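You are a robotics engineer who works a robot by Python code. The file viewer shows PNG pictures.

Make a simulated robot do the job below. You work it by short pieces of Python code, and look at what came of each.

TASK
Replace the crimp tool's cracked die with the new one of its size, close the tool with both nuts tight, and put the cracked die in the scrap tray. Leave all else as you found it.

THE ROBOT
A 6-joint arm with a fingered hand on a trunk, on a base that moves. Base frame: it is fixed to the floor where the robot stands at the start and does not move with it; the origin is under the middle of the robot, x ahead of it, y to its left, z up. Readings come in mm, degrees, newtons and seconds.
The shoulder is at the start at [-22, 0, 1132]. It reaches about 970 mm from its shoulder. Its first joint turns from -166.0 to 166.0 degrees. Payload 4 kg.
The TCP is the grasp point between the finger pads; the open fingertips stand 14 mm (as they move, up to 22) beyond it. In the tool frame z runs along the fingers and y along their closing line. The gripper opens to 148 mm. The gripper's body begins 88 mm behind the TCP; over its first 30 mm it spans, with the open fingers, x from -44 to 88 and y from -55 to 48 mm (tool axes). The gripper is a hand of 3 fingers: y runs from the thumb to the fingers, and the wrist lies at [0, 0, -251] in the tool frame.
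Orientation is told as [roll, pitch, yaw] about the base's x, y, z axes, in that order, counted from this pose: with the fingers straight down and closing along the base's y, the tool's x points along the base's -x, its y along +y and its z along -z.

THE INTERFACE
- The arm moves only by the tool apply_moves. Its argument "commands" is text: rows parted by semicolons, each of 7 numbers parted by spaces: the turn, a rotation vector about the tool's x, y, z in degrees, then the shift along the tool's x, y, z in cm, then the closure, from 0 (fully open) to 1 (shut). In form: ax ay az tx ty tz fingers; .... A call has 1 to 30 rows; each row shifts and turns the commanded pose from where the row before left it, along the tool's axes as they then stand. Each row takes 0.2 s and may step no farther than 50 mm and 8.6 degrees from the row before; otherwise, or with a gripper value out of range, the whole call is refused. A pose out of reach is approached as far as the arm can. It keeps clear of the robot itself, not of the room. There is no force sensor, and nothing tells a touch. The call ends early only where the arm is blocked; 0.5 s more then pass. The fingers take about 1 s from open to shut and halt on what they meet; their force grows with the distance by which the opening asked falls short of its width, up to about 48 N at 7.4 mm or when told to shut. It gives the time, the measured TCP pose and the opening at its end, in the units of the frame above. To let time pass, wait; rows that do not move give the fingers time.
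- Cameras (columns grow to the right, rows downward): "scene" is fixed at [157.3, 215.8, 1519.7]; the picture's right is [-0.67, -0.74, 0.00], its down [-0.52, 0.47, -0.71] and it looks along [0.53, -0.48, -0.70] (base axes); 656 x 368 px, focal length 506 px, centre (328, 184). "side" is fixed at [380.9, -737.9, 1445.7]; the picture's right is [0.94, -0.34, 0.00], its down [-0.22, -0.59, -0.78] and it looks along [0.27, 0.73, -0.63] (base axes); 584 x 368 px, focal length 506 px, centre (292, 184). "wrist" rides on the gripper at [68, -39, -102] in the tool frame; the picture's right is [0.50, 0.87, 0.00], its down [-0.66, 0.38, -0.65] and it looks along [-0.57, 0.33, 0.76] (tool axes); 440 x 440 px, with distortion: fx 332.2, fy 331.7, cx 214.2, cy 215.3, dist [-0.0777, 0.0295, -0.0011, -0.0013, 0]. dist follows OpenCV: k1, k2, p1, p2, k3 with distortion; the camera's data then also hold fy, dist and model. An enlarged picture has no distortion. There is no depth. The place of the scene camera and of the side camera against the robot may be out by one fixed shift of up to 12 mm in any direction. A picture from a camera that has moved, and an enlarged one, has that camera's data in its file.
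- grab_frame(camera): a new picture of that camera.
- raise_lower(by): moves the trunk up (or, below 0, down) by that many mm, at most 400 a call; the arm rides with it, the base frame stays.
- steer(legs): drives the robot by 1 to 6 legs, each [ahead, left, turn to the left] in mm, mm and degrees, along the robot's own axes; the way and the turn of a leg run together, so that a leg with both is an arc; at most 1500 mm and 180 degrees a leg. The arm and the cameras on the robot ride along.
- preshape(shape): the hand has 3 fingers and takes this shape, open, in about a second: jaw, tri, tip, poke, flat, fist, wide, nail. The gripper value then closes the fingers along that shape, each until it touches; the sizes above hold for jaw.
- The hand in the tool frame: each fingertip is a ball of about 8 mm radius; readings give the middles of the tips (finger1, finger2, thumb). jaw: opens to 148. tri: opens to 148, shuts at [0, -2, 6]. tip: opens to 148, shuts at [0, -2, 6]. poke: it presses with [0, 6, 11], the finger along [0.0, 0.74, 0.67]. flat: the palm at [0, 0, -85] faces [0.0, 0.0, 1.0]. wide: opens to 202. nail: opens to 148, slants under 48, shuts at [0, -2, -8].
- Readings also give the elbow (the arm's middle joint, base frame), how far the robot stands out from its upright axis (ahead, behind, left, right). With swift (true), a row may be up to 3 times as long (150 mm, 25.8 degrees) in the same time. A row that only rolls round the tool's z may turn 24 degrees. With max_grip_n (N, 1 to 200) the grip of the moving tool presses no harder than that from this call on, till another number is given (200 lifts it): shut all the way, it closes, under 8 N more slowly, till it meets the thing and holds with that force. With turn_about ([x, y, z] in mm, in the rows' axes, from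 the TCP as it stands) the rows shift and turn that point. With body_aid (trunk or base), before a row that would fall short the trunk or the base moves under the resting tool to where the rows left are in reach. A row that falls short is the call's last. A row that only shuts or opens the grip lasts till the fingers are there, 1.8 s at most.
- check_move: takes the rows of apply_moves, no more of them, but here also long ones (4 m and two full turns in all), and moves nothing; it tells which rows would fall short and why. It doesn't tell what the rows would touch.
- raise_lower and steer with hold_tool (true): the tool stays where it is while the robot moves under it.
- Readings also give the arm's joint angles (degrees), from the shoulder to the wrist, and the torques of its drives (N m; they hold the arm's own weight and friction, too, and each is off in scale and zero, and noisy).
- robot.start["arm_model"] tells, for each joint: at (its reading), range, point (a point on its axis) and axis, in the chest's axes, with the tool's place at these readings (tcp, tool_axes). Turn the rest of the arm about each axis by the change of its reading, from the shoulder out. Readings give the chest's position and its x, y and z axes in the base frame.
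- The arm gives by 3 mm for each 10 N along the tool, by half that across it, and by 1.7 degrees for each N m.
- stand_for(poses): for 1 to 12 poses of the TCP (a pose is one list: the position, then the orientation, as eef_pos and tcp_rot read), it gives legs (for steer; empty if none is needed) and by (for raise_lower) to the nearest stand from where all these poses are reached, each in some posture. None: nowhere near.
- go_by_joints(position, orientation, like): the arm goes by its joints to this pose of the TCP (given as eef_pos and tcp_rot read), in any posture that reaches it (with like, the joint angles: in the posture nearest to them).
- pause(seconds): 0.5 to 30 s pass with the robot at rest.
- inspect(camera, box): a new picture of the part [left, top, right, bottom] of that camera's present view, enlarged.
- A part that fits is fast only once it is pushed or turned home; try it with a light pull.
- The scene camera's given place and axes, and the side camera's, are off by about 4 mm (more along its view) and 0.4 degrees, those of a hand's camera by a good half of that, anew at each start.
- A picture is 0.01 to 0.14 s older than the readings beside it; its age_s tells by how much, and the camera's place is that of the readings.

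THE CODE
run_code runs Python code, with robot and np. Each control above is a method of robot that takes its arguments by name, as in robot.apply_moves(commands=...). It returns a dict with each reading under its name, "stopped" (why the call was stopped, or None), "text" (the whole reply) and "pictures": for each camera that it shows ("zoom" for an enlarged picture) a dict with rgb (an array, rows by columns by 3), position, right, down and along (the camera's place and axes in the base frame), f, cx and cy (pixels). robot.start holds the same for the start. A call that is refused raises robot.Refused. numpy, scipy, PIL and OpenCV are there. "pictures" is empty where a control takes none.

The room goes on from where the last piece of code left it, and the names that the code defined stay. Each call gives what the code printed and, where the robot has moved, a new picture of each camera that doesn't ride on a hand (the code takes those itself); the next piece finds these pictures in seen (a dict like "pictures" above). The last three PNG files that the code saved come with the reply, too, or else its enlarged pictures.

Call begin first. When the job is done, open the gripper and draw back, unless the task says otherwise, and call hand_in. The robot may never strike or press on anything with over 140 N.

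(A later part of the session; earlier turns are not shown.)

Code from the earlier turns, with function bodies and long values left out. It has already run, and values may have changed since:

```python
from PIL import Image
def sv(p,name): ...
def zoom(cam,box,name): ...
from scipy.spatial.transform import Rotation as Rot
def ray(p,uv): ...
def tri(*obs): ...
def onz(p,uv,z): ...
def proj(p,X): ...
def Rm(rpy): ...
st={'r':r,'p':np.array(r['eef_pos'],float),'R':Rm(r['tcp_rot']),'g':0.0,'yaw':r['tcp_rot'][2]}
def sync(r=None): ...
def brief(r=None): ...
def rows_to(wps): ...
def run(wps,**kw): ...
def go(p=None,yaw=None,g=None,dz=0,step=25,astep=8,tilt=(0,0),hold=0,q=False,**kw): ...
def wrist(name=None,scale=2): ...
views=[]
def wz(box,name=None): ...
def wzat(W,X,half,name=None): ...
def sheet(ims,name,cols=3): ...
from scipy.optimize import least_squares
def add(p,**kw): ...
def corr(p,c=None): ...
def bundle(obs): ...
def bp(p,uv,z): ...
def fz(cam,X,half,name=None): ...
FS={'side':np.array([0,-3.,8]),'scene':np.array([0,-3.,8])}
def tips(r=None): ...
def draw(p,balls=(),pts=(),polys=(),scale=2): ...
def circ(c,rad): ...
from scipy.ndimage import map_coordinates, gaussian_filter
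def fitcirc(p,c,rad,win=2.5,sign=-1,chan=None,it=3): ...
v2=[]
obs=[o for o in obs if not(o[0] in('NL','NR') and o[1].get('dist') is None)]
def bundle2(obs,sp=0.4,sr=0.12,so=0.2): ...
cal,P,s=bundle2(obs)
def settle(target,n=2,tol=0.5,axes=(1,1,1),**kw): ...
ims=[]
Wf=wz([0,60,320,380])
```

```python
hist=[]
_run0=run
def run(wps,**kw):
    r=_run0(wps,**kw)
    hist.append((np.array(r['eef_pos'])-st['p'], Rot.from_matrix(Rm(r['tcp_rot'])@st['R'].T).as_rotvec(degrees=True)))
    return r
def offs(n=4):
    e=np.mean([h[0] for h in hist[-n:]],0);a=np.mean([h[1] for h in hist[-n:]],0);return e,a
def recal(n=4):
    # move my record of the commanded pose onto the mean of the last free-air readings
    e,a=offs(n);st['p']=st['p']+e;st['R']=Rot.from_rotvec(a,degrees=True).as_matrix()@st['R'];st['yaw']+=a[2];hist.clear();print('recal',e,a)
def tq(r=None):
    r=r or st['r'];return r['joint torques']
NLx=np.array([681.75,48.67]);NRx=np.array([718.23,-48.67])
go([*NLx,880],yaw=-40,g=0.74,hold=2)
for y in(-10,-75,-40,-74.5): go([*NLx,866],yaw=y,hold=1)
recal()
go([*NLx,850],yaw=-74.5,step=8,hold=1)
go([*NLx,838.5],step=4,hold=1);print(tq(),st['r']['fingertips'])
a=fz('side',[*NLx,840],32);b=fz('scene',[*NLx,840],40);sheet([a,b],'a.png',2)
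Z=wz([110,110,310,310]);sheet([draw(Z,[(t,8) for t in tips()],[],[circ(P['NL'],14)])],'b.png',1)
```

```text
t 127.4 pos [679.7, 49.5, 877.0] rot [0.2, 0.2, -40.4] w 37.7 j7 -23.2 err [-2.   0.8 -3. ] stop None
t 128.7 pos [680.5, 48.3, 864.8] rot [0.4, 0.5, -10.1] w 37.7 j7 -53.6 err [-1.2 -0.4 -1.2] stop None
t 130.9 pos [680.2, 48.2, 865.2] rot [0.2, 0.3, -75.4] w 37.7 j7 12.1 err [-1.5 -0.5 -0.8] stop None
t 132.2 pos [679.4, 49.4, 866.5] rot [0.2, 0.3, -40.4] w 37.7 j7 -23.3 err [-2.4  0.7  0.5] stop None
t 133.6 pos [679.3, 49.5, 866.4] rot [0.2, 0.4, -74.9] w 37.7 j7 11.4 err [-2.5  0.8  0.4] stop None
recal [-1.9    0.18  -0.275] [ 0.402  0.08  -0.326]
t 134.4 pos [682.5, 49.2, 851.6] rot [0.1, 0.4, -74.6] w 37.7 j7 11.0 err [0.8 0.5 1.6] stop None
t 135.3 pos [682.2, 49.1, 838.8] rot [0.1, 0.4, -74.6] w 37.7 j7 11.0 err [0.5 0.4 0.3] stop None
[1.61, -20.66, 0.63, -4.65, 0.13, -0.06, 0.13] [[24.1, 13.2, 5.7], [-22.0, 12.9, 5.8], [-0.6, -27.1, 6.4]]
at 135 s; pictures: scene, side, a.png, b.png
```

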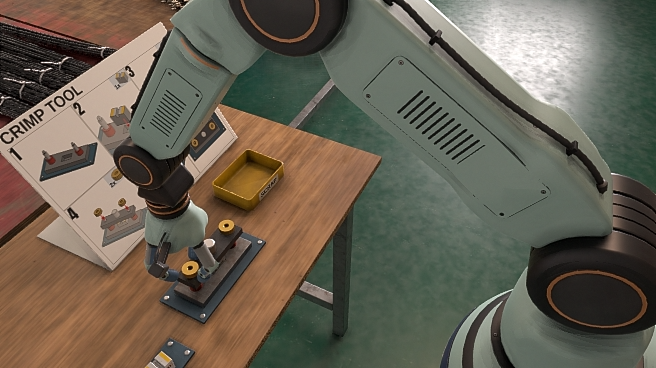

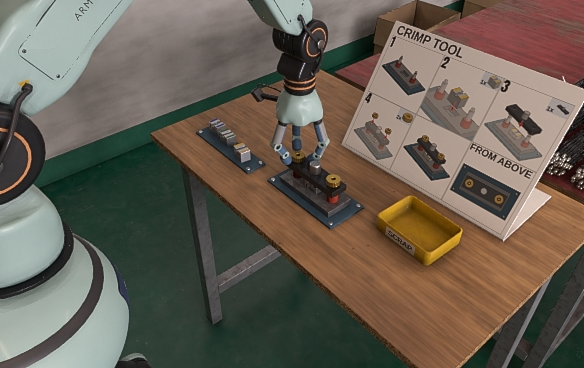

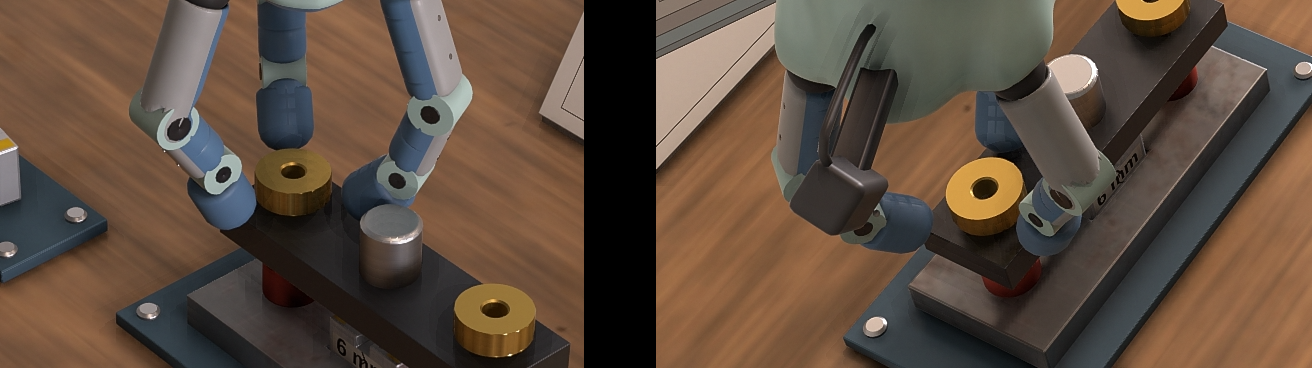

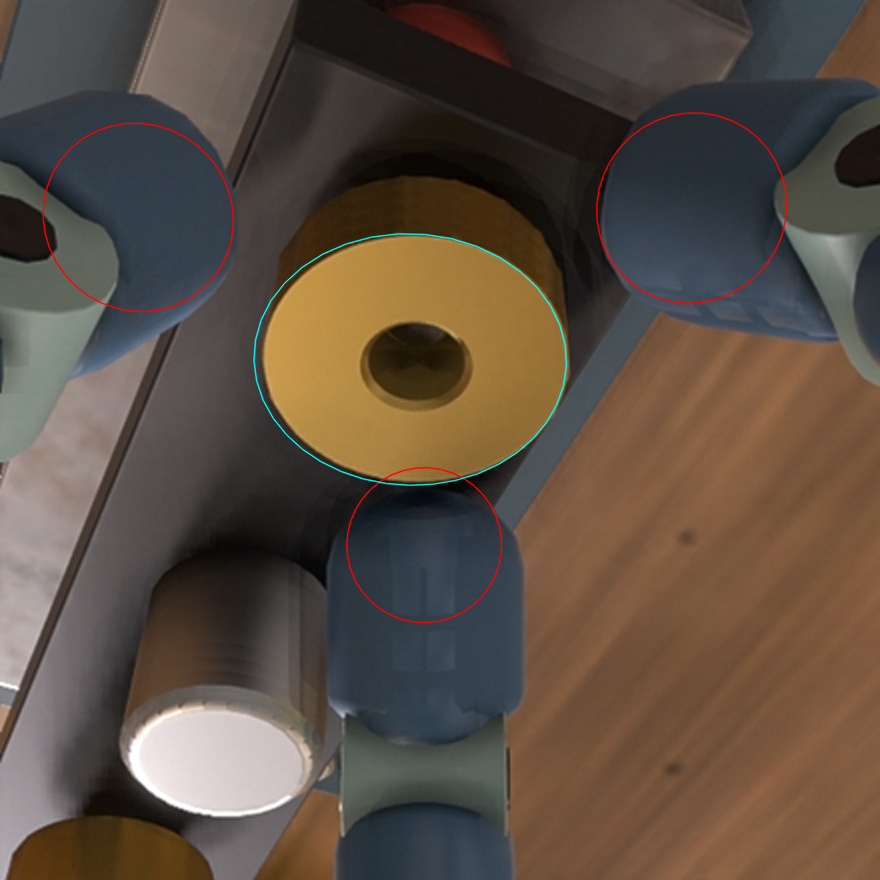

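```python
def show(r=None):
    r=r or st['r']
    print('cmd',np.round(st['p'],1),round(st['yaw'],1),'|',r['eef_pos'],r['tcp_rot'],'w',r['width'],r['fingertips'],'T2,4,6,7',[r['joint torques'][i] for i in(1,3,5,6)])
go([None,None,838],q=True)
go(g=1,hold=3,q=True,max_grip_n=35);show()
Z0=wz([110,110,310,310])
for y in (-70,-65,-60,-50,-35,-20,-4.5):
    go(yaw=y,q=True,astep=5);show()
Z=wz([110,110,310,310]);sheet([Z0,Z],'b.png',2)
a=fz('side',[*NLx,840],32);b=fz('scene',[*NLx,840],40);sheet([a,b],'a.png',2)
```

```text
cmd [681.8  48.7 838. ] -74.5 | [681.9, 50.3, 837.2] [0.1, 0.4, -74.6] w 23.5 [[15.1, 9.4, 5.7], [-17.3, 9.9, 5.2], [1.1, -17.5, 4.7]] T2,4,6,7 [-21.19, -4.91, 0.13, 0.16]
cmd [681.8  48.7 838. ] -70.0 | [681.7, 50.7, 837.0] [-0.2, -0.2, -69.9] w 23.4 [[14.0, 9.9, 4.8], [-17.5, 9.1, 5.7], [1.1, -17.5, 4.7]] T2,4,6,7 [-20.43, -4.99, 0.25, 0.12]
cmd [681.8  48.7 838. ] -65.0 | [679.7, 50.1, 836.8] [-0.1, -0.2, -65.2] w 23.5 [[13.2, 10.9, 5.3], [-18.2, 7.7, 4.2], [1.1, -17.5, 4.7]] T2,4,6,7 [-21.02, -5.29, 0.35, -0.07]
cmd [681.8  48.7 838. ] -60.0 | [680.3, 49.4, 837.4] [-0.2, 0.0, -60.3] w 23.4 [[12.9, 11.1, 4.4], [-17.5, 7.0, 4.9], [1.1, -17.5, 4.7]] T2,4,6,7 [-20.75, -5.71, 0.24, 0.05]
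cmd [681.8  48.7 838. ] -50.0 | [680.2, 49.2, 837.3] [-0.1, 0.0, -50.7] w 23.4 [[11.3, 12.5, 5.1], [-17.7, 5.0, 4.7], [1.1, -17.5, 4.7]] T2,4,6,7 [-21.74, -6.36, -0.13, -0.12]
cmd [681.8  48.7 838. ] -35.0 | [674.5, 41.7, 836.3] [-0.8, 0.1, -34.7] w 6.7 [[9.0, -16.3, -2.9], [12.5, 1.6, -9.2], [0.3, -9.6, 2.8]] T2,4,6,7 [-26.94, -14.37, -3.97, 0.18]
cmd [681.8  48.7 838. ] -20.0 | [674.0, 42.0, 838.0] [-0.5, 0.4, -20.2] w 0.3 [[8.8, -11.0, 2.5], [11.2, 0.2, -3.0], [0.1, -7.8, 5.3]] T2,4,6,7 [-24.03, -15.09, -5.26, 0.03]
cmd [681.8  48.7 838. ] -4.5 | [676.9, 39.6, 839.5] [-0.6, 0.7, -4.6] w 0.6 [[8.8, -11.0, 2.5], [11.2, 0.2, -3.0], [0.1, -7.8, 5.3]] T2,4,6,7 [-22.19, -13.09, -4.87, 0.07]
at 144 s; pictures: scene, side, b.png, a.png
```

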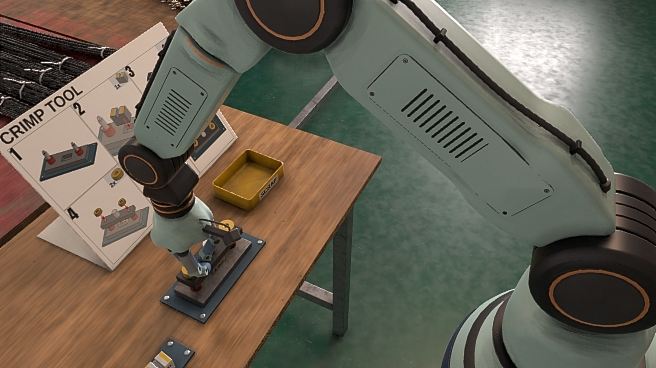

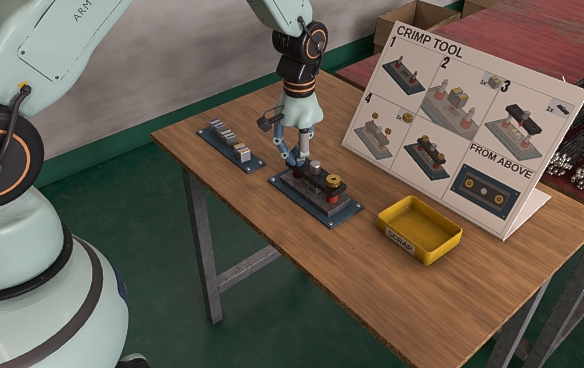

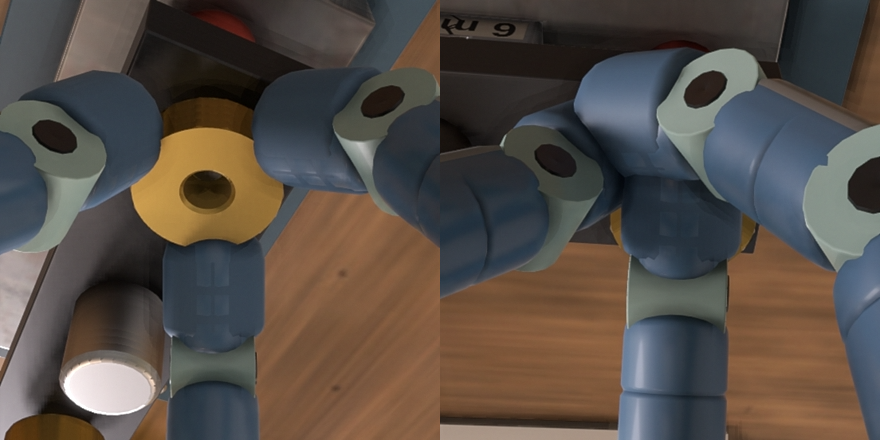

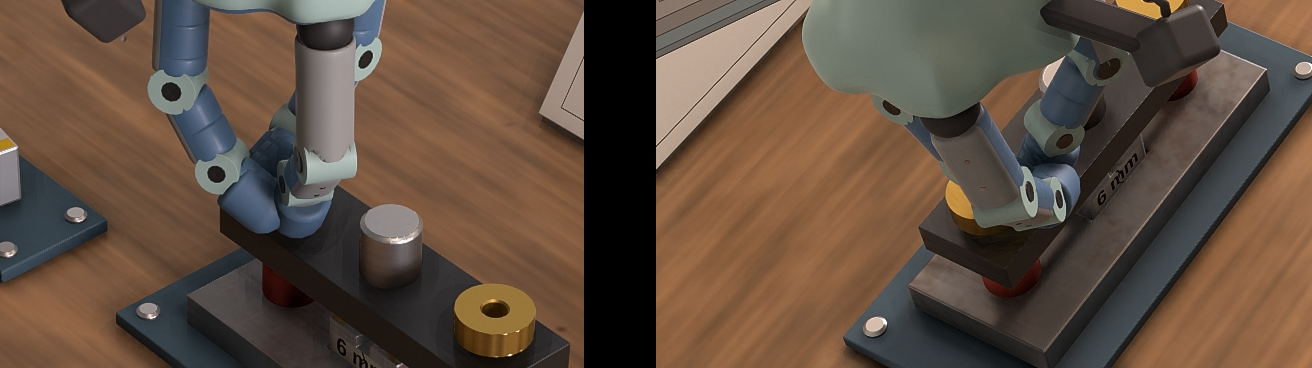

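```python
go([675,39,None],q=True,max_grip_n=8);show()
go(dz=25,step=6,q=True);show()
go(g=0.7,hold=4,q=True);show()
go([*NLx,850],yaw=-40,q=True,hold=1);show()
Z=wz([110,90,310,290]);sheet([draw(Z,[(t,8) for t in tips()],[],[circ(P['NL'],14)])],'b.png',1)
print(fitcirc(Z,P['NL'],13.9))
a=fz('side',[*NLx,840],32);b=fz('scene',[*NLx,840],40);sheet([a,b],'a.png',2)
```

```text
cmd [675.  39. 838.] -4.5 | [672.0, 36.9, 839.0] [-0.2, 0.3, -4.5] w 0.0 [[11.0, -9.3, 2.2], [10.3, 1.8, -2.3], [-0.1, -6.3, 5.3]] T2,4,6,7 [-19.79, -6.63, -0.71, 0.15]
cmd [675.  39. 863.] -4.5 | [672.8, 39.0, 863.3] [0.0, 0.1, -4.6] w 0.0 [[11.2, -6.7, 3.9], [7.2, 2.7, -0.2], [-0.6, -4.3, 6.7]] T2,4,6,7 [-19.14, -5.45, 0.19, 0.18]
cmd [675.  39. 863.] -4.5 | [672.7, 38.9, 862.9] [-0.1, 0.2, -4.6] w 43.5 [[25.9, 14.7, 6.2], [-25.3, 14.5, 6.0], [0.1, -29.7, 6.3]] T2,4,6,7 [-18.98, -4.77, 0.11, 0.17]
cmd [681.8  48.7 850. ] -40.0 | [681.6, 47.9, 849.3] [0.1, -0.2, -40.0] w 43.5 [[25.9, 14.7, 6.2], [-25.3, 14.5, 6.0], [0.1, -29.7, 6.3]] T2,4,6,7 [-19.89, -5.53, 0.18, 0.12]
(array([681.75 ,  48.835, 836.582]), np.float64(13.741793903663824), 0.9444444444444444, array([209.267, 196.345]))
at 149 s; pictures: scene, side, b.png, a.png
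```

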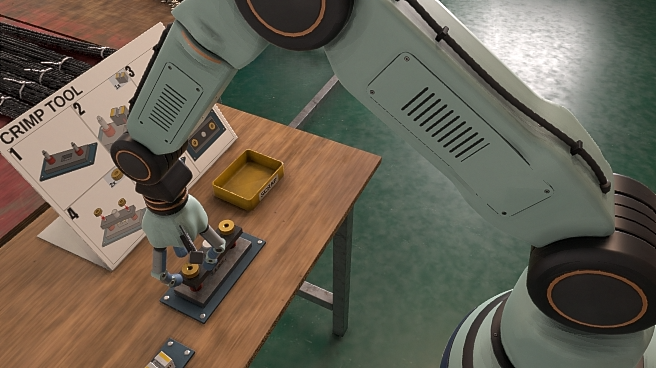

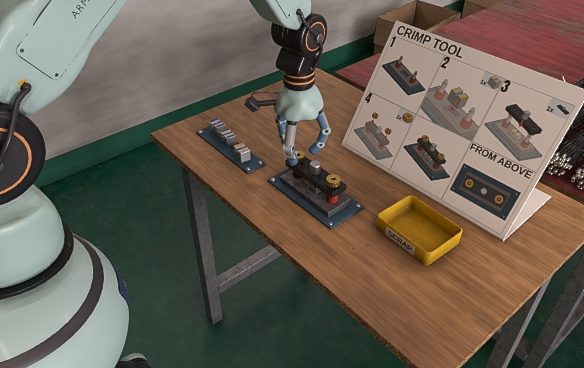

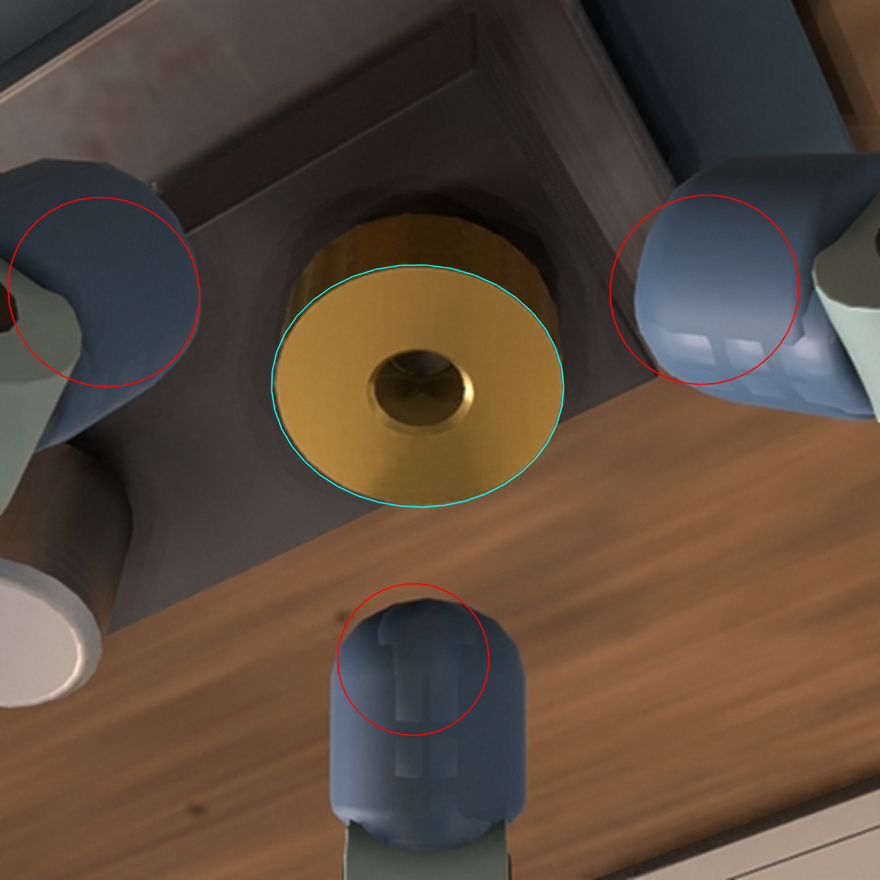

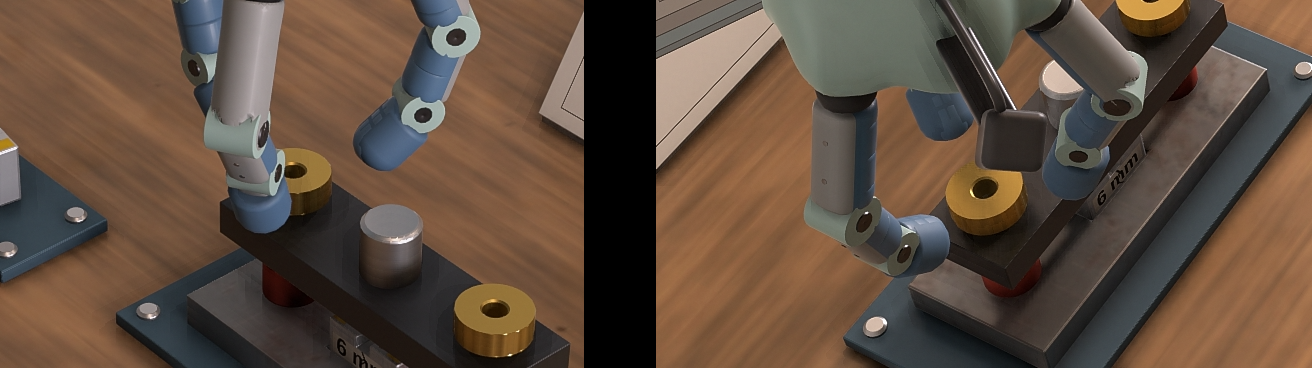

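```python
def outline(p,c,rad=13.85,n=360):
    f0=fitcirc(p,c,rad,3)
    if f0 is None: return None
    c,rad=f0[0],f0[1];q=corr(p);img=p['rgb'].astype(float)
    f=gaussian_filter(img[...,0]+img[...,1]-1.3*img[...,2],0.7)
    ts=np.linspace(0,2*np.pi,n,endpoint=False);out=[]
    rs=np.linspace(rad-0.6,rad+0.6,49)
    for t in ts:
        e=np.array([np.cos(t),np.sin(t),0]);u0,u1=proj(q,c+rs[0]*e),proj(q,c+rs[-1]*e)
        uv=u0+(u1-u0)*np.linspace(0,1,49)[:,None]
        if uv.min()<2 or uv.max()>437: out.append(np.nan);continue
        g=-np.gradient(map_coordinates(f,[uv[:,1],uv[:,0]],order=3));g=np.clip(g-0.4*g.max(),0,None)
        out.append((g*rs).sum()/g.sum() if g.sum()>0 else np.nan)
    return ts,np.array(out)-rad
def spec(p,c,ks=range(12,49)):
    ts,d=outline(p,c);ok=np.isfinite(d)&(np.abs(np.nan_to_num(d))<0.25)
    F={k:np.mean(d[ok]*np.exp(1j*k*ts[ok]))*2 for k in ks}
    top=sorted(F,key=lambda k:-abs(F[k]))[:3]
    return [(k,round(abs(F[k]),3),round(np.degrees(np.angle(F[k]))/k,1)) for k in top]
for vv in views[1:]+v2[:1]+v2[7:8]: print(spec(vv['NL'],P['NL']))
W=wrist();Z=wzat(W,P['NL'],45,'a.png');print('now',spec(Z,P['NL']))
Image.fromarray(Z['rgb']).resize((1100,1100),Image.BICUBIC).save('a.png')
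```

```text
[(18, np.float64(0.023), np.float64(1.0)), (19, np.float64(0.012), np.float64(-3.1)), (17, np.float64(0.01), np.float64(3.0))]
[(18, np.float64(0.037), np.float64(0.7)), (36, np.float64(0.021), np.float64(0.8)), (16, np.float64(0.015), np.float64(9.2))]
[(18, np.float64(0.033), np.float64(1.1)), (36, np.float64(0.019), np.float64(1.0)), (20, np.float64(0.019), np.float64(1.5))]
[(18, np.float64(0.049), np.float64(0.3)), (36, np.float64(0.025), np.float64(0.6)), (19, np.float64(0.022), np.float64(2.4))]
[(17, np.float64(0.035), np.float64(2.8)), (35, np.float64(0.026), np.float64(1.7)), (19, np.float64(0.018), np.float64(-1.3))]
[(18, np.float64(0.004), np.float64(1.4)), (19, np.float64(0.003), np.float64(-0.4)), (17, np.float64(0.003), np.float64(4.0))]
[(18, np.float64(0.021), np.float64(0.7)), (36, np.float64(0.014), np.float64(0.8)), (17, np.float64(0.012), np.float64(5.2))]
now [(18, np.float64(0.025), np.float64(-4.1)), (15, np.float64(0.016), np.float64(-2.1)), (14, np.float64(0.016), np.float64(-2.5))]
at 149 s; pictures: a.png
```

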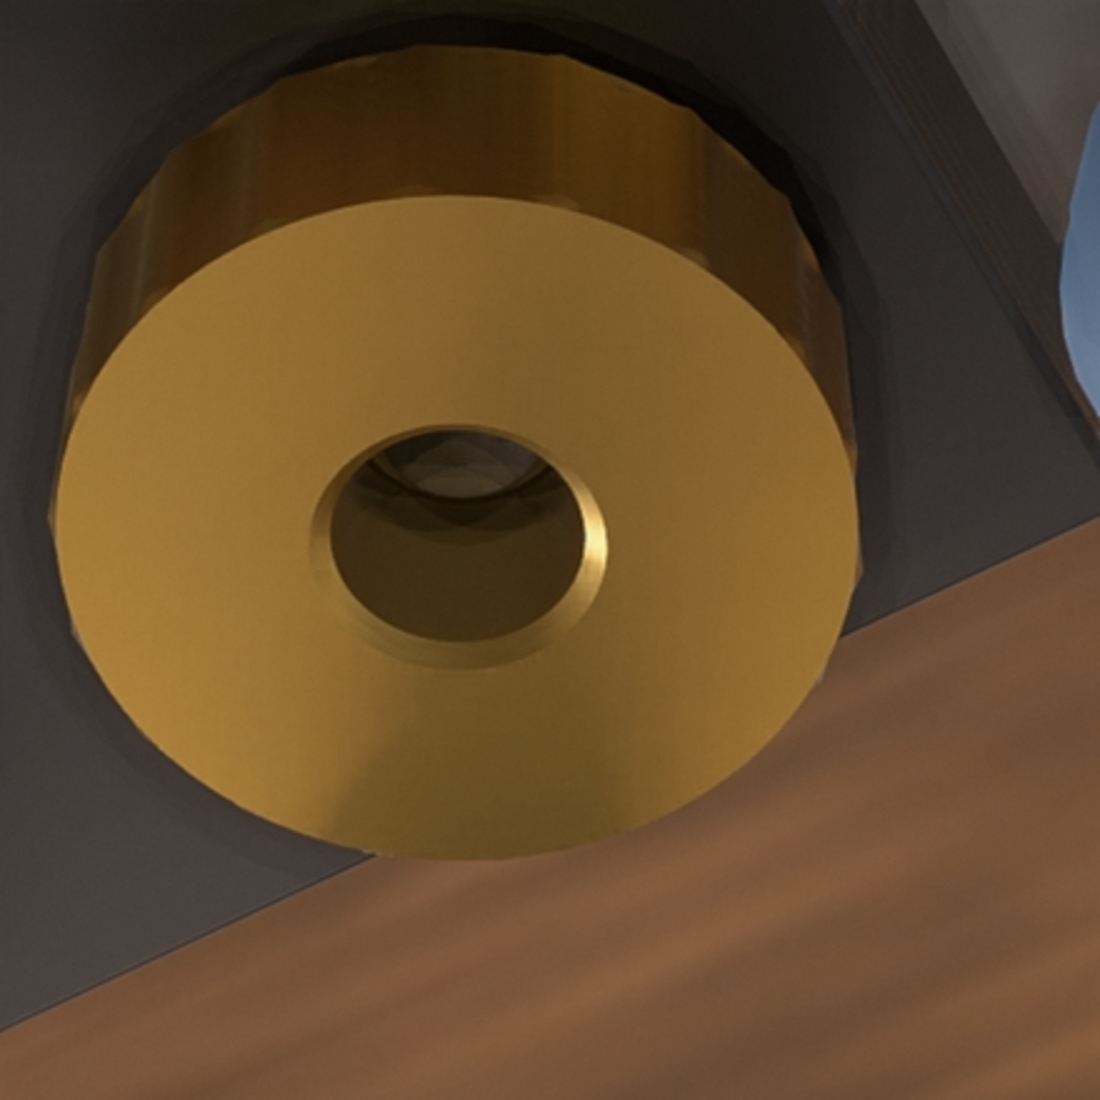

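```python
def phase(p,c,k=18):
    o=outline(p,c)
    if o is None: return None
    ts,d=o;ok=np.isfinite(d)&(np.abs(np.nan_to_num(d))<0.2)
    from scipy.ndimage import median_filter
    d2=np.where(ok,d,0);d2=(d2-median_filter(d2,21,mode='wrap'))*ok
    F=np.sum(d2*np.exp(1j*k*ts))*2/max(ok.sum(),1)
    return round(abs(F),3),round(float(np.degrees(np.angle(F))/k),1)
def nutshot(c):
    W=wrist();return wzat(W,c,55)
print(phase(Z,P['NL']))
go(g=0.75,yaw=-74.5,q=True,max_grip_n=200)
go([*NLx,837],step=4,hold=1,q=True);show()
go(g=0.82,hold=3,q=True);show()
go(g=0.85,hold=3,q=True);show()
ims=[nutshot(P['NL'])];print(phase(ims[-1],P['NL']))
for y in (-70,-65,-60,-55,-50):
    r=go(yaw=y,q=True,astep=5);show();ims.append(nutshot(P['NL']));print(phase(ims[-1],P['NL']))
    f=np.array(r['fingertips'])
    if abs(np.degrees(np.arctan2(f[0,1],f[0,0]))-30)>16: break
sheet(ims,'a.png')
```

```text
(np.float64(0.021), -4.2)
cmd [681.8  48.7 837. ] -74.5 | [684.1, 48.5, 835.9] [0.1, -0.2, -74.4] w 36.7 [[22.9, 13.1, 6.3], [-23.7, 13.1, 5.8], [0.1, -25.3, 6.4]] T2,4,6,7 [-20.97, -4.52, 0.04, 0.19]
cmd [681.8  48.7 837. ] -74.5 | [684.0, 48.6, 836.0] [0.1, -0.2, -74.4] w 27.9 [[17.0, 10.6, 4.6], [-15.5, 10.0, 3.6], [0.6, -20.2, 5.3]] T2,4,6,7 [-20.68, -5.63, -0.02, 0.17]
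cmd [681.8  48.7 837. ] -74.5 | [682.8, 47.1, 835.6] [0.1, -0.2, -74.4] w 27.9 [[16.2, 10.4, 3.6], [-14.6, 8.8, 3.9], [-0.8, -19.5, 4.1]] T2,4,6,7 [-22.12, -6.12, -0.32, 0.14]
(np.float64(0.012), -2.2)
cmd [681.8  48.7 837. ] -70.0 | [682.7, 47.3, 835.6] [0.1, -0.2, -70.1] w 27.9 [[16.2, 10.4, 3.6], [-14.6, 8.8, 3.9], [-0.8, -19.5, 4.1]] T2,4,6,7 [-21.95, -5.06, -0.02, 0.07]
(np.float64(0.015), 2.4)
cmd [681.8  48.7 837. ] -65.0 | [682.7, 47.4, 835.7] [0.1, -0.3, -65.1] w 27.9 [[16.2, 10.4, 3.6], [-14.6, 8.8, 3.9], [-0.8, -19.5, 4.1]] T2,4,6,7 [-22.17, -5.5, 0.08, 0.15]
(np.float64(0.007), -0.5)
cmd [681.8  48.7 837. ] -60.0 | [682.8, 47.4, 835.7] [0.1, -0.3, -59.9] w 27.9 [[16.2, 10.4, 3.6], [-14.6, 8.8, 3.9], [-0.8, -19.5, 4.1]] T2,4,6,7 [-22.66, -5.35, 0.1, 0.08]
(np.float64(0.005), 8.8)
cmd [681.8  48.7 837. ] -55.0 | [682.9, 47.5, 835.7] [0.0, -0.1, -55.3] w 27.9 [[16.2, 10.4, 3.6], [-14.6, 8.8, 3.9], [-0.8, -19.5, 4.1]] T2,4,6,7 [-22.15, -5.33, 0.11, 0.18]
(np.float64(0.012), -2.2)
cmd [681.8  48.7 837. ] -50.0 | [683.0, 47.6, 835.9] [0.1, -0.1, -50.1] w 27.9 [[16.2, 10.4, 3.6], [-14.6, 8.8, 3.9], [-0.8, -19.5, 4.1]] T2,4,6,7 [-22.86, -5.78, 0.04, 0.14]
(np.float64(0.006), 1.7)
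at 157 s; pictures: scene, side, a.png
```

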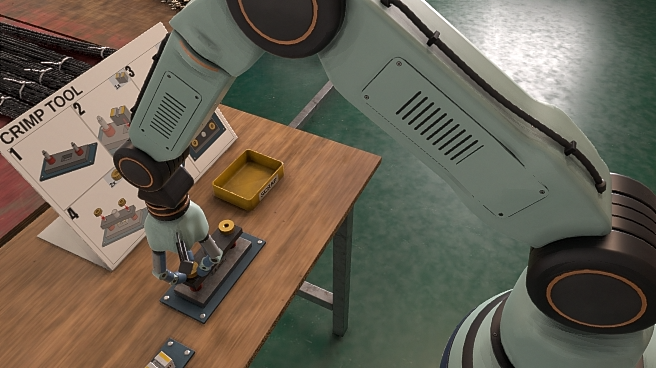

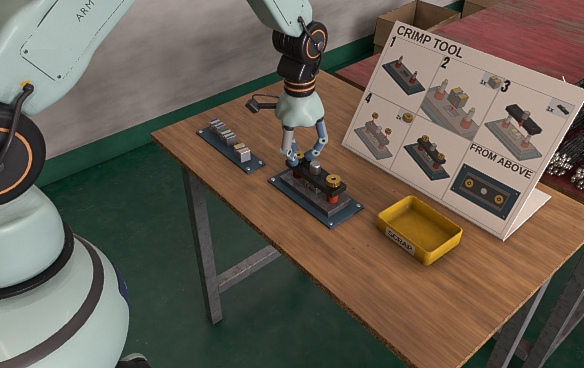

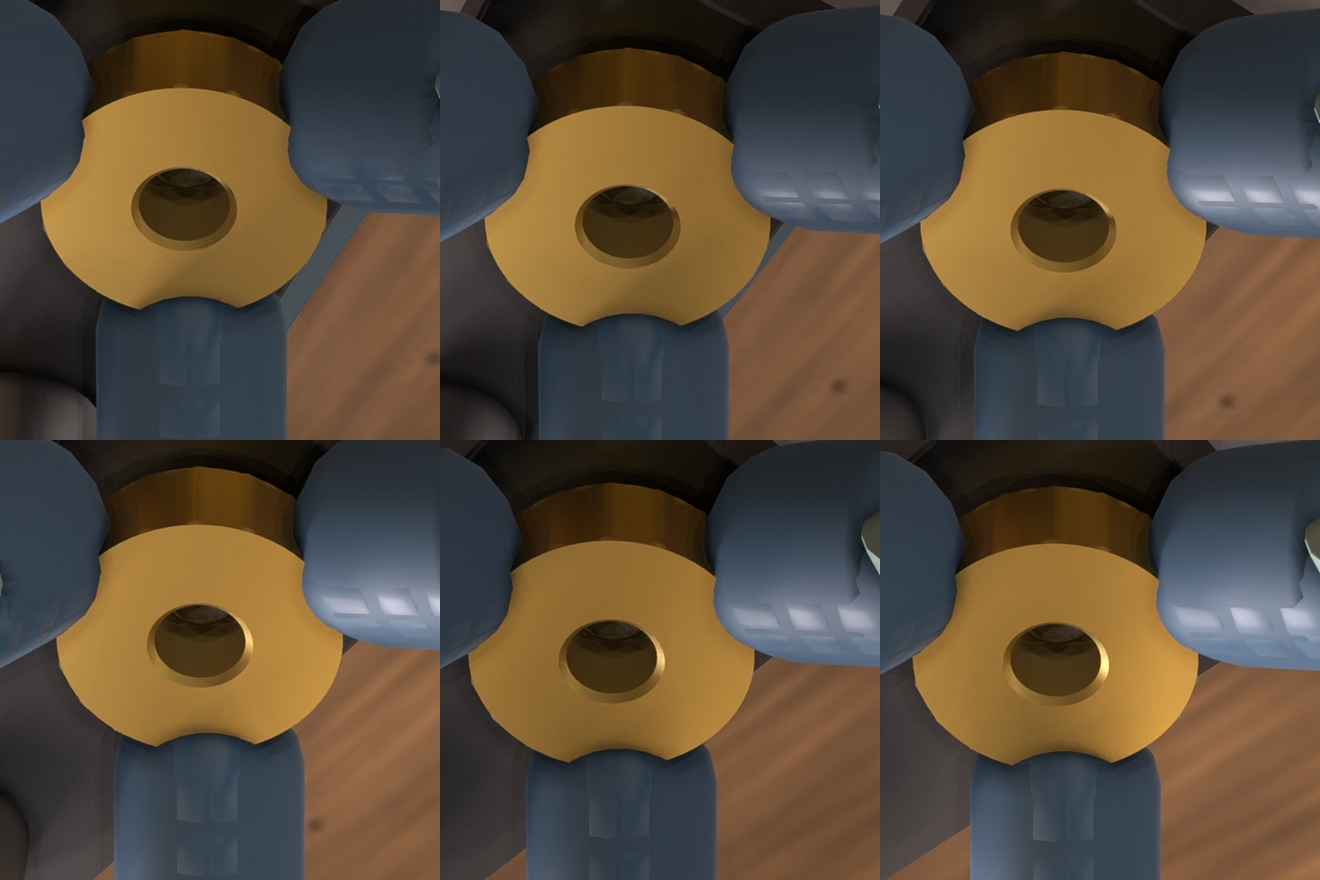

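```python
def fixshot(cam,box):
    r=robot.inspect(camera=cam,box=box);p=r['pictures']['zoom'];p['position']=np.array(p['position'])+FS[cam];return p
BL=[267,140,327,178];BR=[303,162,363,200]
def guard(lim=14):
    f=np.array(st['r']['fingertips']);a1=np.degrees(np.arctan2(f[0,1],f[0,0]))-30;a2=np.degrees(np.arctan2(f[1,1],f[1,0]))-150
    return a1,a2
def stroke(xy,y0,y1,z,g=0.85,dz=0,release=True,q=False):
    go([*xy,z],yaw=y0,g=0.75,q=True,astep=8)
    go(g=g,hold=3,q=True)
    ym=(y0+y1)/2
    go([*xy,z+dz/2],yaw=ym,q=True,astep=6);a=guard()
    if max(abs(a[0]),abs(a[1]))>15: show();print('fingers bend',a);return False
    go([*xy,z+dz],yaw=y1,q=True,astep=6);
    if not q: show()
    if release: go(g=0.75,hold=2,q=True)
    return True
go(yaw=-4.5,q=True,astep=5);show()
go(g=0.75,hold=3,q=True)
go(yaw=-74.5,q=True);show()
H=[fixshot('side',BL)]
stroke(NLx,-74.5,-4.5,837.5)
go(yaw=-74.5,q=True)
H.append(fixshot('side',BL))
sheet(H,'a.png',2)
```

```text
cmd [681.8  48.7 837. ] -4.5 | [682.5, 49.9, 835.2] [0.0, -0.2, -4.5] w 27.9 [[15.3, 9.5, 4.2], [-13.7, 9.2, 4.5], [-0.8, -19.5, 4.1]] T2,4,6,7 [-21.54, -5.01, 0.52, 0.15]
cmd [681.8  48.7 837. ] -74.5 | [680.3, 49.3, 835.8] [-0.1, -0.3, -74.3] w 35.4 [[20.0, 11.0, 4.7], [-18.5, 11.1, 4.0], [-0.1, -23.2, 4.4]] T2,4,6,7 [-19.4, -4.85, 0.03, 0.09]
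cmd [681.8  48.7 837.5] -4.5 | [680.4, 48.7, 835.1] [0.1, 0.0, -4.4] w 28.0 [[15.9, 8.8, 3.0], [-14.2, 8.6, 3.9], [0.2, -18.8, 3.9]] T2,4,6,7 [-21.51, -5.75, 0.08, 0.2]
at 172 s; pictures: scene, side, a.png
```

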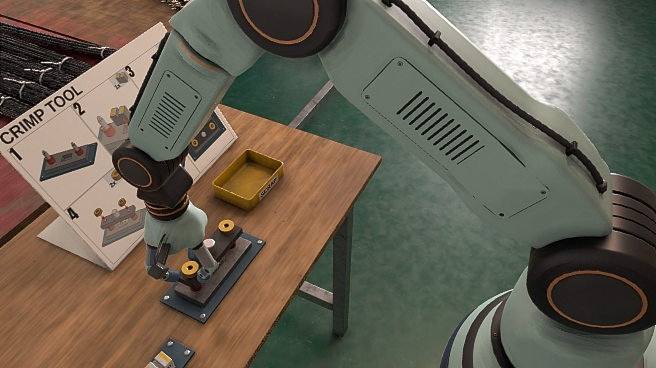

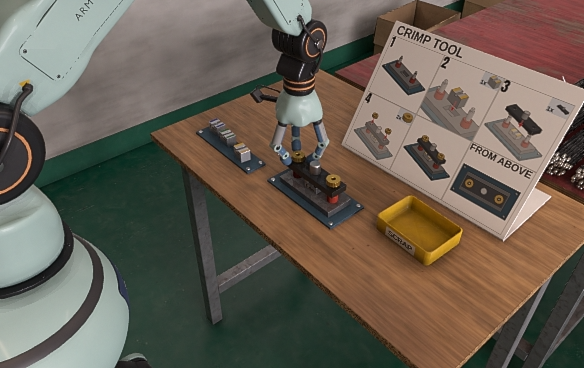

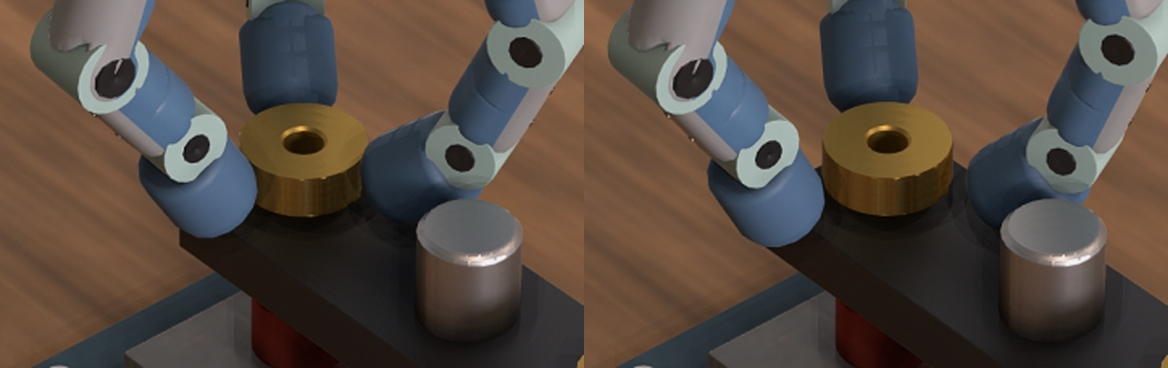

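```python
def holeuv(p,guess):
    im=p['rgb'].astype(float);u,v=int(round(guess[0])),int(round(guess[1]))
    # centroid of the whole bright top face, hole filled
    from scipy.ndimage import binary_fill_holes,label
    sub=im[v-25:v+26,u-32:u+33];f=gaussian_filter(sub[...,0]+sub[...,1],0.7)
    top=np.median(np.r_[f[:,0],f[:,-1]]);w=np.clip((top*0.8-f)/(top*0.25),0,1)
    yy,xx=np.mgrid[-25:26,-32:33];w*=((xx/28.)**2+(yy/21.)**2<1)
    cols=np.abs(xx[0])<8
    prof=w[:,cols].mean(1);i=np.argmax(prof>0.5)
    vt=i-1+(0.5-prof[i-1])/(prof[i]-prof[i-1])
    return round(float(u+(w*xx).sum()/w.sum()),2),round(float(v-25+vt),2)
print([holeuv(h,(304,140)) for h in H])
show()
def stroke(xy,y0,y1,z,g=0.85,dz=0,release=True,q=False,go_=0.72):
    go([*xy,z],yaw=y0,g=go_,q=True,astep=8)
    go(g=g,hold=4,q=True)
    ym=(y0+y1)/2
    go([*xy,z+dz/2],yaw=ym,q=True,astep=6);a=guard()
    if max(abs(a[0]),abs(a[1]))>15: show();print('fingers bend',a);return False
    go([*xy,z+dz],yaw=y1,q=True,astep=6);
    if not q: show()
    if release: letgo(go_)
    return True
def letgo(g=0.72):
    for i in range(3):
        r=go(g=g,hold=4,q=True)
        f=np.array(r['fingertips']);rad=np.linalg.norm(f[:,:2],axis=1).mean()
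        if rad>(148*(1-g))/2+8-2.0: break
    else: print('not open',rad)
for k in range(3):
    if not stroke(NLx,-73,-6,838.5+0.2*k): break
    go(yaw=-73,q=True);show()
    H.append(fixshot('side',BL));print(holeuv(H[-1],(304,138)))
sheet(H[-4:],'a.png',2)
```

```text
[(303.55, 131.41), (303.79, 130.52)]
cmd [681.8  48.7 837.5] -74.5 | [682.0, 49.1, 837.1] [0.0, -0.2, -74.6] w 38.2 [[21.4, 13.4, 5.4], [-23.6, 13.2, 7.0], [0.3, -27.1, 6.0]] T2,4,6,7 [-19.46, -4.72, 0.06, 0.23]
cmd [681.8  48.7 838.5] -6.0 | [681.8, 48.2, 837.4] [-0.2, -0.2, -5.8] w 27.0 [[15.9, 8.9, 4.2], [-15.2, 9.5, 2.4], [0.4, -18.6, 5.4]] T2,4,6,7 [-23.56, -6.67, 0.18, 0.16]
cmd [681.8  48.7 838.5] -73.0 | [682.4, 49.5, 838.2] [0.1, 0.0, -72.8] w 41.3 [[24.6, 14.3, 5.5], [-25.5, 13.5, 5.9], [0.0, -29.2, 6.0]] T2,4,6,7 [-20.65, -4.57, 0.01, 0.09]
(303.86, 129.58)
cmd [681.8  48.7 838.7] -6.0 | [681.7, 49.1, 837.4] [0.1, -0.1, -6.1] w 26.8 [[14.8, 8.6, 5.3], [-16.5, 9.1, 4.7], [-0.2, -18.7, 5.5]] T2,4,6,7 [-23.24, -7.31, -0.24, 0.2]
cmd [681.8  48.7 838.7] -73.0 | [680.8, 48.2, 839.0] [0.0, -0.3, -73.0] w 41.4 [[25.2, 13.8, 5.0], [-25.4, 14.3, 4.5], [0.2, -27.6, 6.3]] T2,4,6,7 [-19.6, -4.62, 0.05, 0.08]
(303.9, 128.78)
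cmd [681.8  48.7 838.9] -6.0 | [680.0, 48.6, 837.4] [-0.1, 0.1, -6.2] w 26.2 [[16.4, 9.2, 3.7], [-16.8, 8.7, 4.4], [0.2, -18.0, 4.4]] T2,4,6,7 [-23.62, -7.85, -0.41, 0.08]
cmd [681.8  48.7 838.9] -73.0 | [682.7, 48.5, 839.0] [-0.2, -0.1, -73.2] w 41.3 [[24.4, 14.0, 5.6], [-24.7, 15.1, 6.3], [-0.4, -28.7, 6.1]] T2,4,6,7 [-20.3, -5.32, 0.07, 0.13]
(303.87, 127.84)
at 204 s; pictures: scene, side, a.png
```

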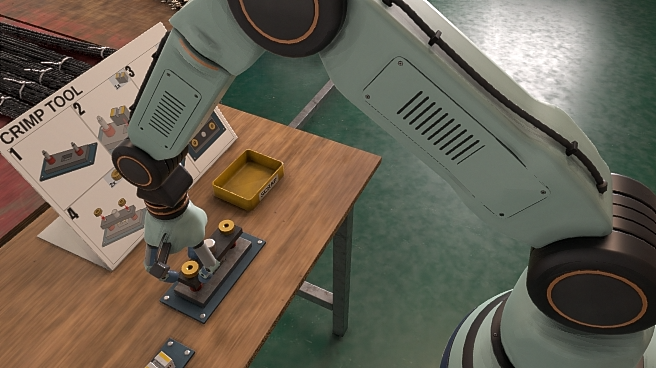

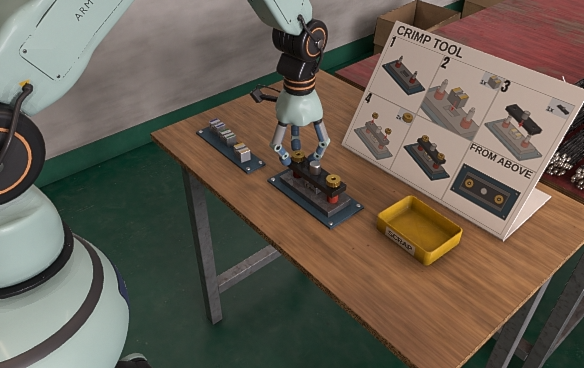

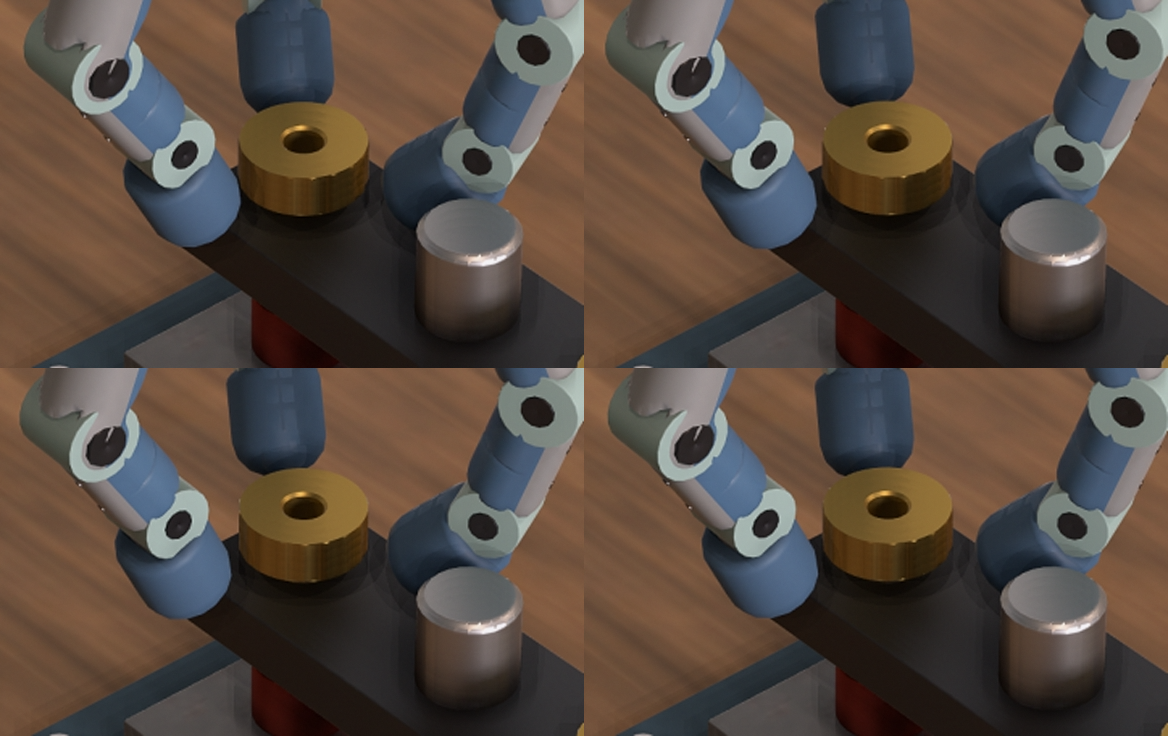

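```python
def pulltest(d=2.0):
    r=go(dz=d,hold=1,q=True);t=tq(r);e=r['eef_pos'][2]-st['p'][2]
    return t[1],t[3],round(e,1)
zc=839.0;nst=5
def unscrew(xy,y0,y1,box,guess,n,T0):
    global zc,nst
    for k in range(n):
        if not stroke(xy,y0,y1,zc,dz=0.3,release=False,q=True): return 'bend'
        t=tq()[1];p=pulltest();nst+=1
        if p[0]>T0-2.5:
            print(nst,'maybe free',t,p);show();return 'free'
        go(dz=-2.5,q=True);letgo()
        go(yaw=y0,q=True)
        H.append(fixshot('side',box));h=holeuv(H[-1],guess);guess=(h[0],h[1]+9)
        print(nst,'T2',t,'pull',p,'hole',h)
        zc+=0.25
    return 'on'
print(unscrew(NLx,-73,-6,BL,(304,137),6,-20.3))
sheet([H[-1],fixshot('side',BL)],'a.png',2)
```

```text
6 T2 -22.39 pull (-24.46, -7.21, np.float64(-2.9)) hole (303.9, 127.12)
7 T2 -22.4 pull (-24.32, -8.73, np.float64(-3.8)) hole (303.91, 126.03)
8 T2 -23.22 pull (-26.09, -8.81, np.float64(-4.7)) hole (303.87, 125.32)
9 T2 -23.96 pull (-26.44, -9.06, np.float64(-3.8)) hole (303.92, 124.4)
10 T2 -21.88 pull (-24.63, -8.12, np.float64(-5.8)) hole (303.86, 123.53)
11 T2 -22.33 pull (-23.98, -7.09, np.float64(-4.5)) hole (303.95, 122.7)
on
at 269 s; pictures: scene, side, a.png
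```

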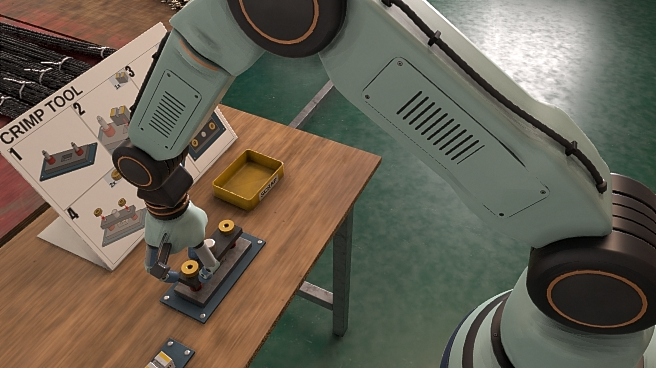

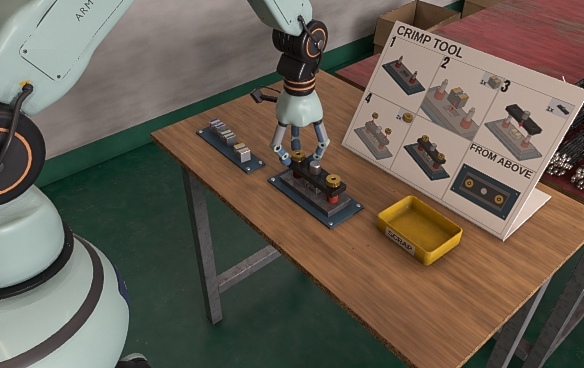

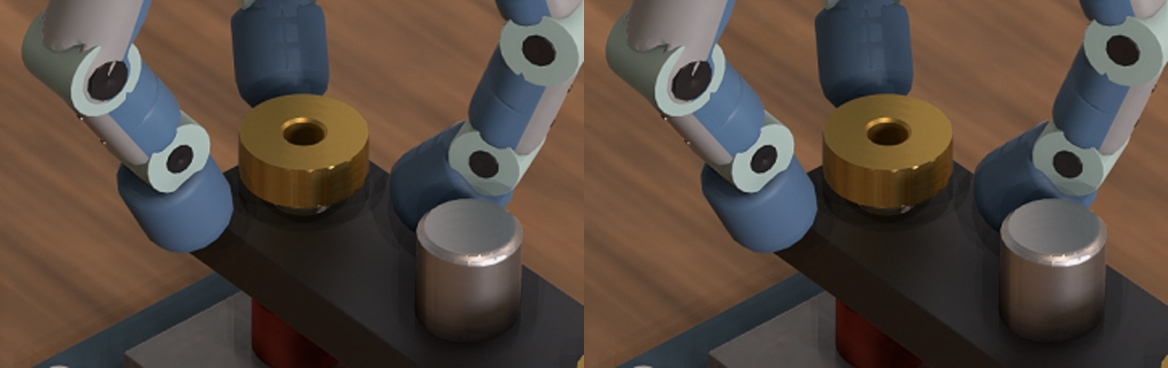

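```python
show();print(np.array([h[0] for h in hist[-18:]]).T)
print(st['r']['text'])
```

```text
cmd [681.8  48.7 840. ] -73.0 | [681.6, 50.3, 836.8] [-0.1, 0.0, -73.1] w 41.4 [[23.1, 14.0, 5.7], [-24.1, 14.9, 5.6], [0.1, -29.7, 5.6]] T2,4,6,7 [-20.75, -4.66, 0.03, 0.11]
[[-0.15 -0.45 -0.35  0.55  0.55 -0.45 -0.55 -0.55 -1.75 -0.85 -0.85 -0.45 -1.45 -0.95 -0.95 -0.95 -0.35 -0.15]
 [ 0.03  0.13  0.13 -0.27 -0.47  0.03  0.13  0.13  0.33 -0.07 -0.17 -0.07 -0.57 -0.87 -0.87 -0.87  1.03  1.63]
 [-0.95 -1.25 -1.7  -2.3  -2.35 -4.1  -5.8  -3.7  -1.9  -1.5  -1.95 -2.95 -2.8  -2.95 -4.55 -2.45 -1.35 -3.25]]
time: 268.9
eef_pos: [681.6, 50.3, 836.8]
tcp_rot: [-0.1, 0.0, -73.1]
width: 41.4
shape: tri
fingertips: [[23.1, 14.0, 5.7], [-24.1, 14.9, 5.6], [0.1, -29.7, 5.6]]
joint angles: [-5.7, 41.2, 0.0, 97.3, -1.3, 34.5, 10.1]
joint torques: [1.29, -20.75, 0.18, -4.66, 0.11, 0.03, 0.11]
elbow: [481.0, -54.4, 1353.5]
joints allow a turn about the tool's z of: [160.0, -180.0]
trunk travel left (down, up): [-281.0, 36.0]
robot x, y, heading: [227.3, -173.1, 20.3]
stands out: [558.0, 273.0, 366.0, 260.0]
chest position: [175.4, -193.5, 1136.2]
chest axes: [[0.9303, 0.3446, -0.1256], [-0.3474, 0.9377, 0.0], [0.1177, 0.0436, 0.9921]]
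at 269 s; pictures: none, as the robot has not moved
```

```python
def nudge(n=2,k=0.7):
    e=np.mean([h[0] for h in hist[-n:]],0);st['p']=st['p']+k*e;hist.clear();return e
def unscrew(xy,y0,y1,box,guess,n,T0):
    global zc,nst
    for k in range(n):
        if not stroke(xy,y0,y1,zc,dz=0.3,release=False,q=True): return 'bend'
        t=tq()[1];p=pulltest();nst+=1
        if p[0]>T0-2.3:
            print(nst,'maybe free',t,p);show();return 'free'
        go(dz=-2.5,q=True);letgo()
        go(yaw=(y0+y1)/2,q=True);go(yaw=y0,q=True);e=nudge()
        H.append(fixshot('side',box));h=holeuv(H[-1],guess);guess=(h[0],h[1]+9)
        print(nst,'T2',t,'pull',p,'hole',h,'off',e)
        zc+=0.25
    return 'on'
nudge();zc=840
print(unscrew(NLx,-73,-6,BL,(304,131),6,-20.3))
sheet([H[-1],fixshot('side',BL)],'a.png',2)
```

```text
12 T2 -22.36 pull (-24.83, -6.86, np.float64(-3.5)) hole (303.99, 121.8) off [ 0.05 -0.32 -0.55]
13 T2 -23.23 pull (-25.19, -7.12, np.float64(-4.3)) hole (304.06, 120.93) off [-1.15  0.33 -2.55]
14 T2 -24.81 pull (-27.77, -9.28, np.float64(-1.7)) hole (304.08, 120.1) off [-0.05 -1.27  1.3 ]
15 T2 -21.07 pull (-24.21, -7.14, np.float64(-2.3)) hole (304.03, 119.3) off [-0.05  0.68  0.8 ]
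16 T2 -20.84 pull (-23.51, -7.76, np.float64(-3.7)) hole (304.04, 118.25) off [ 0.3  -0.62 -1.6 ]
17 T2 -22.7 pull (-23.79, -7.97, np.float64(-2.9)) hole (304.01, 117.52) off [ 0.6   0.03 -0.55]
on
at 337 s; pictures: scene, side, a.png
```

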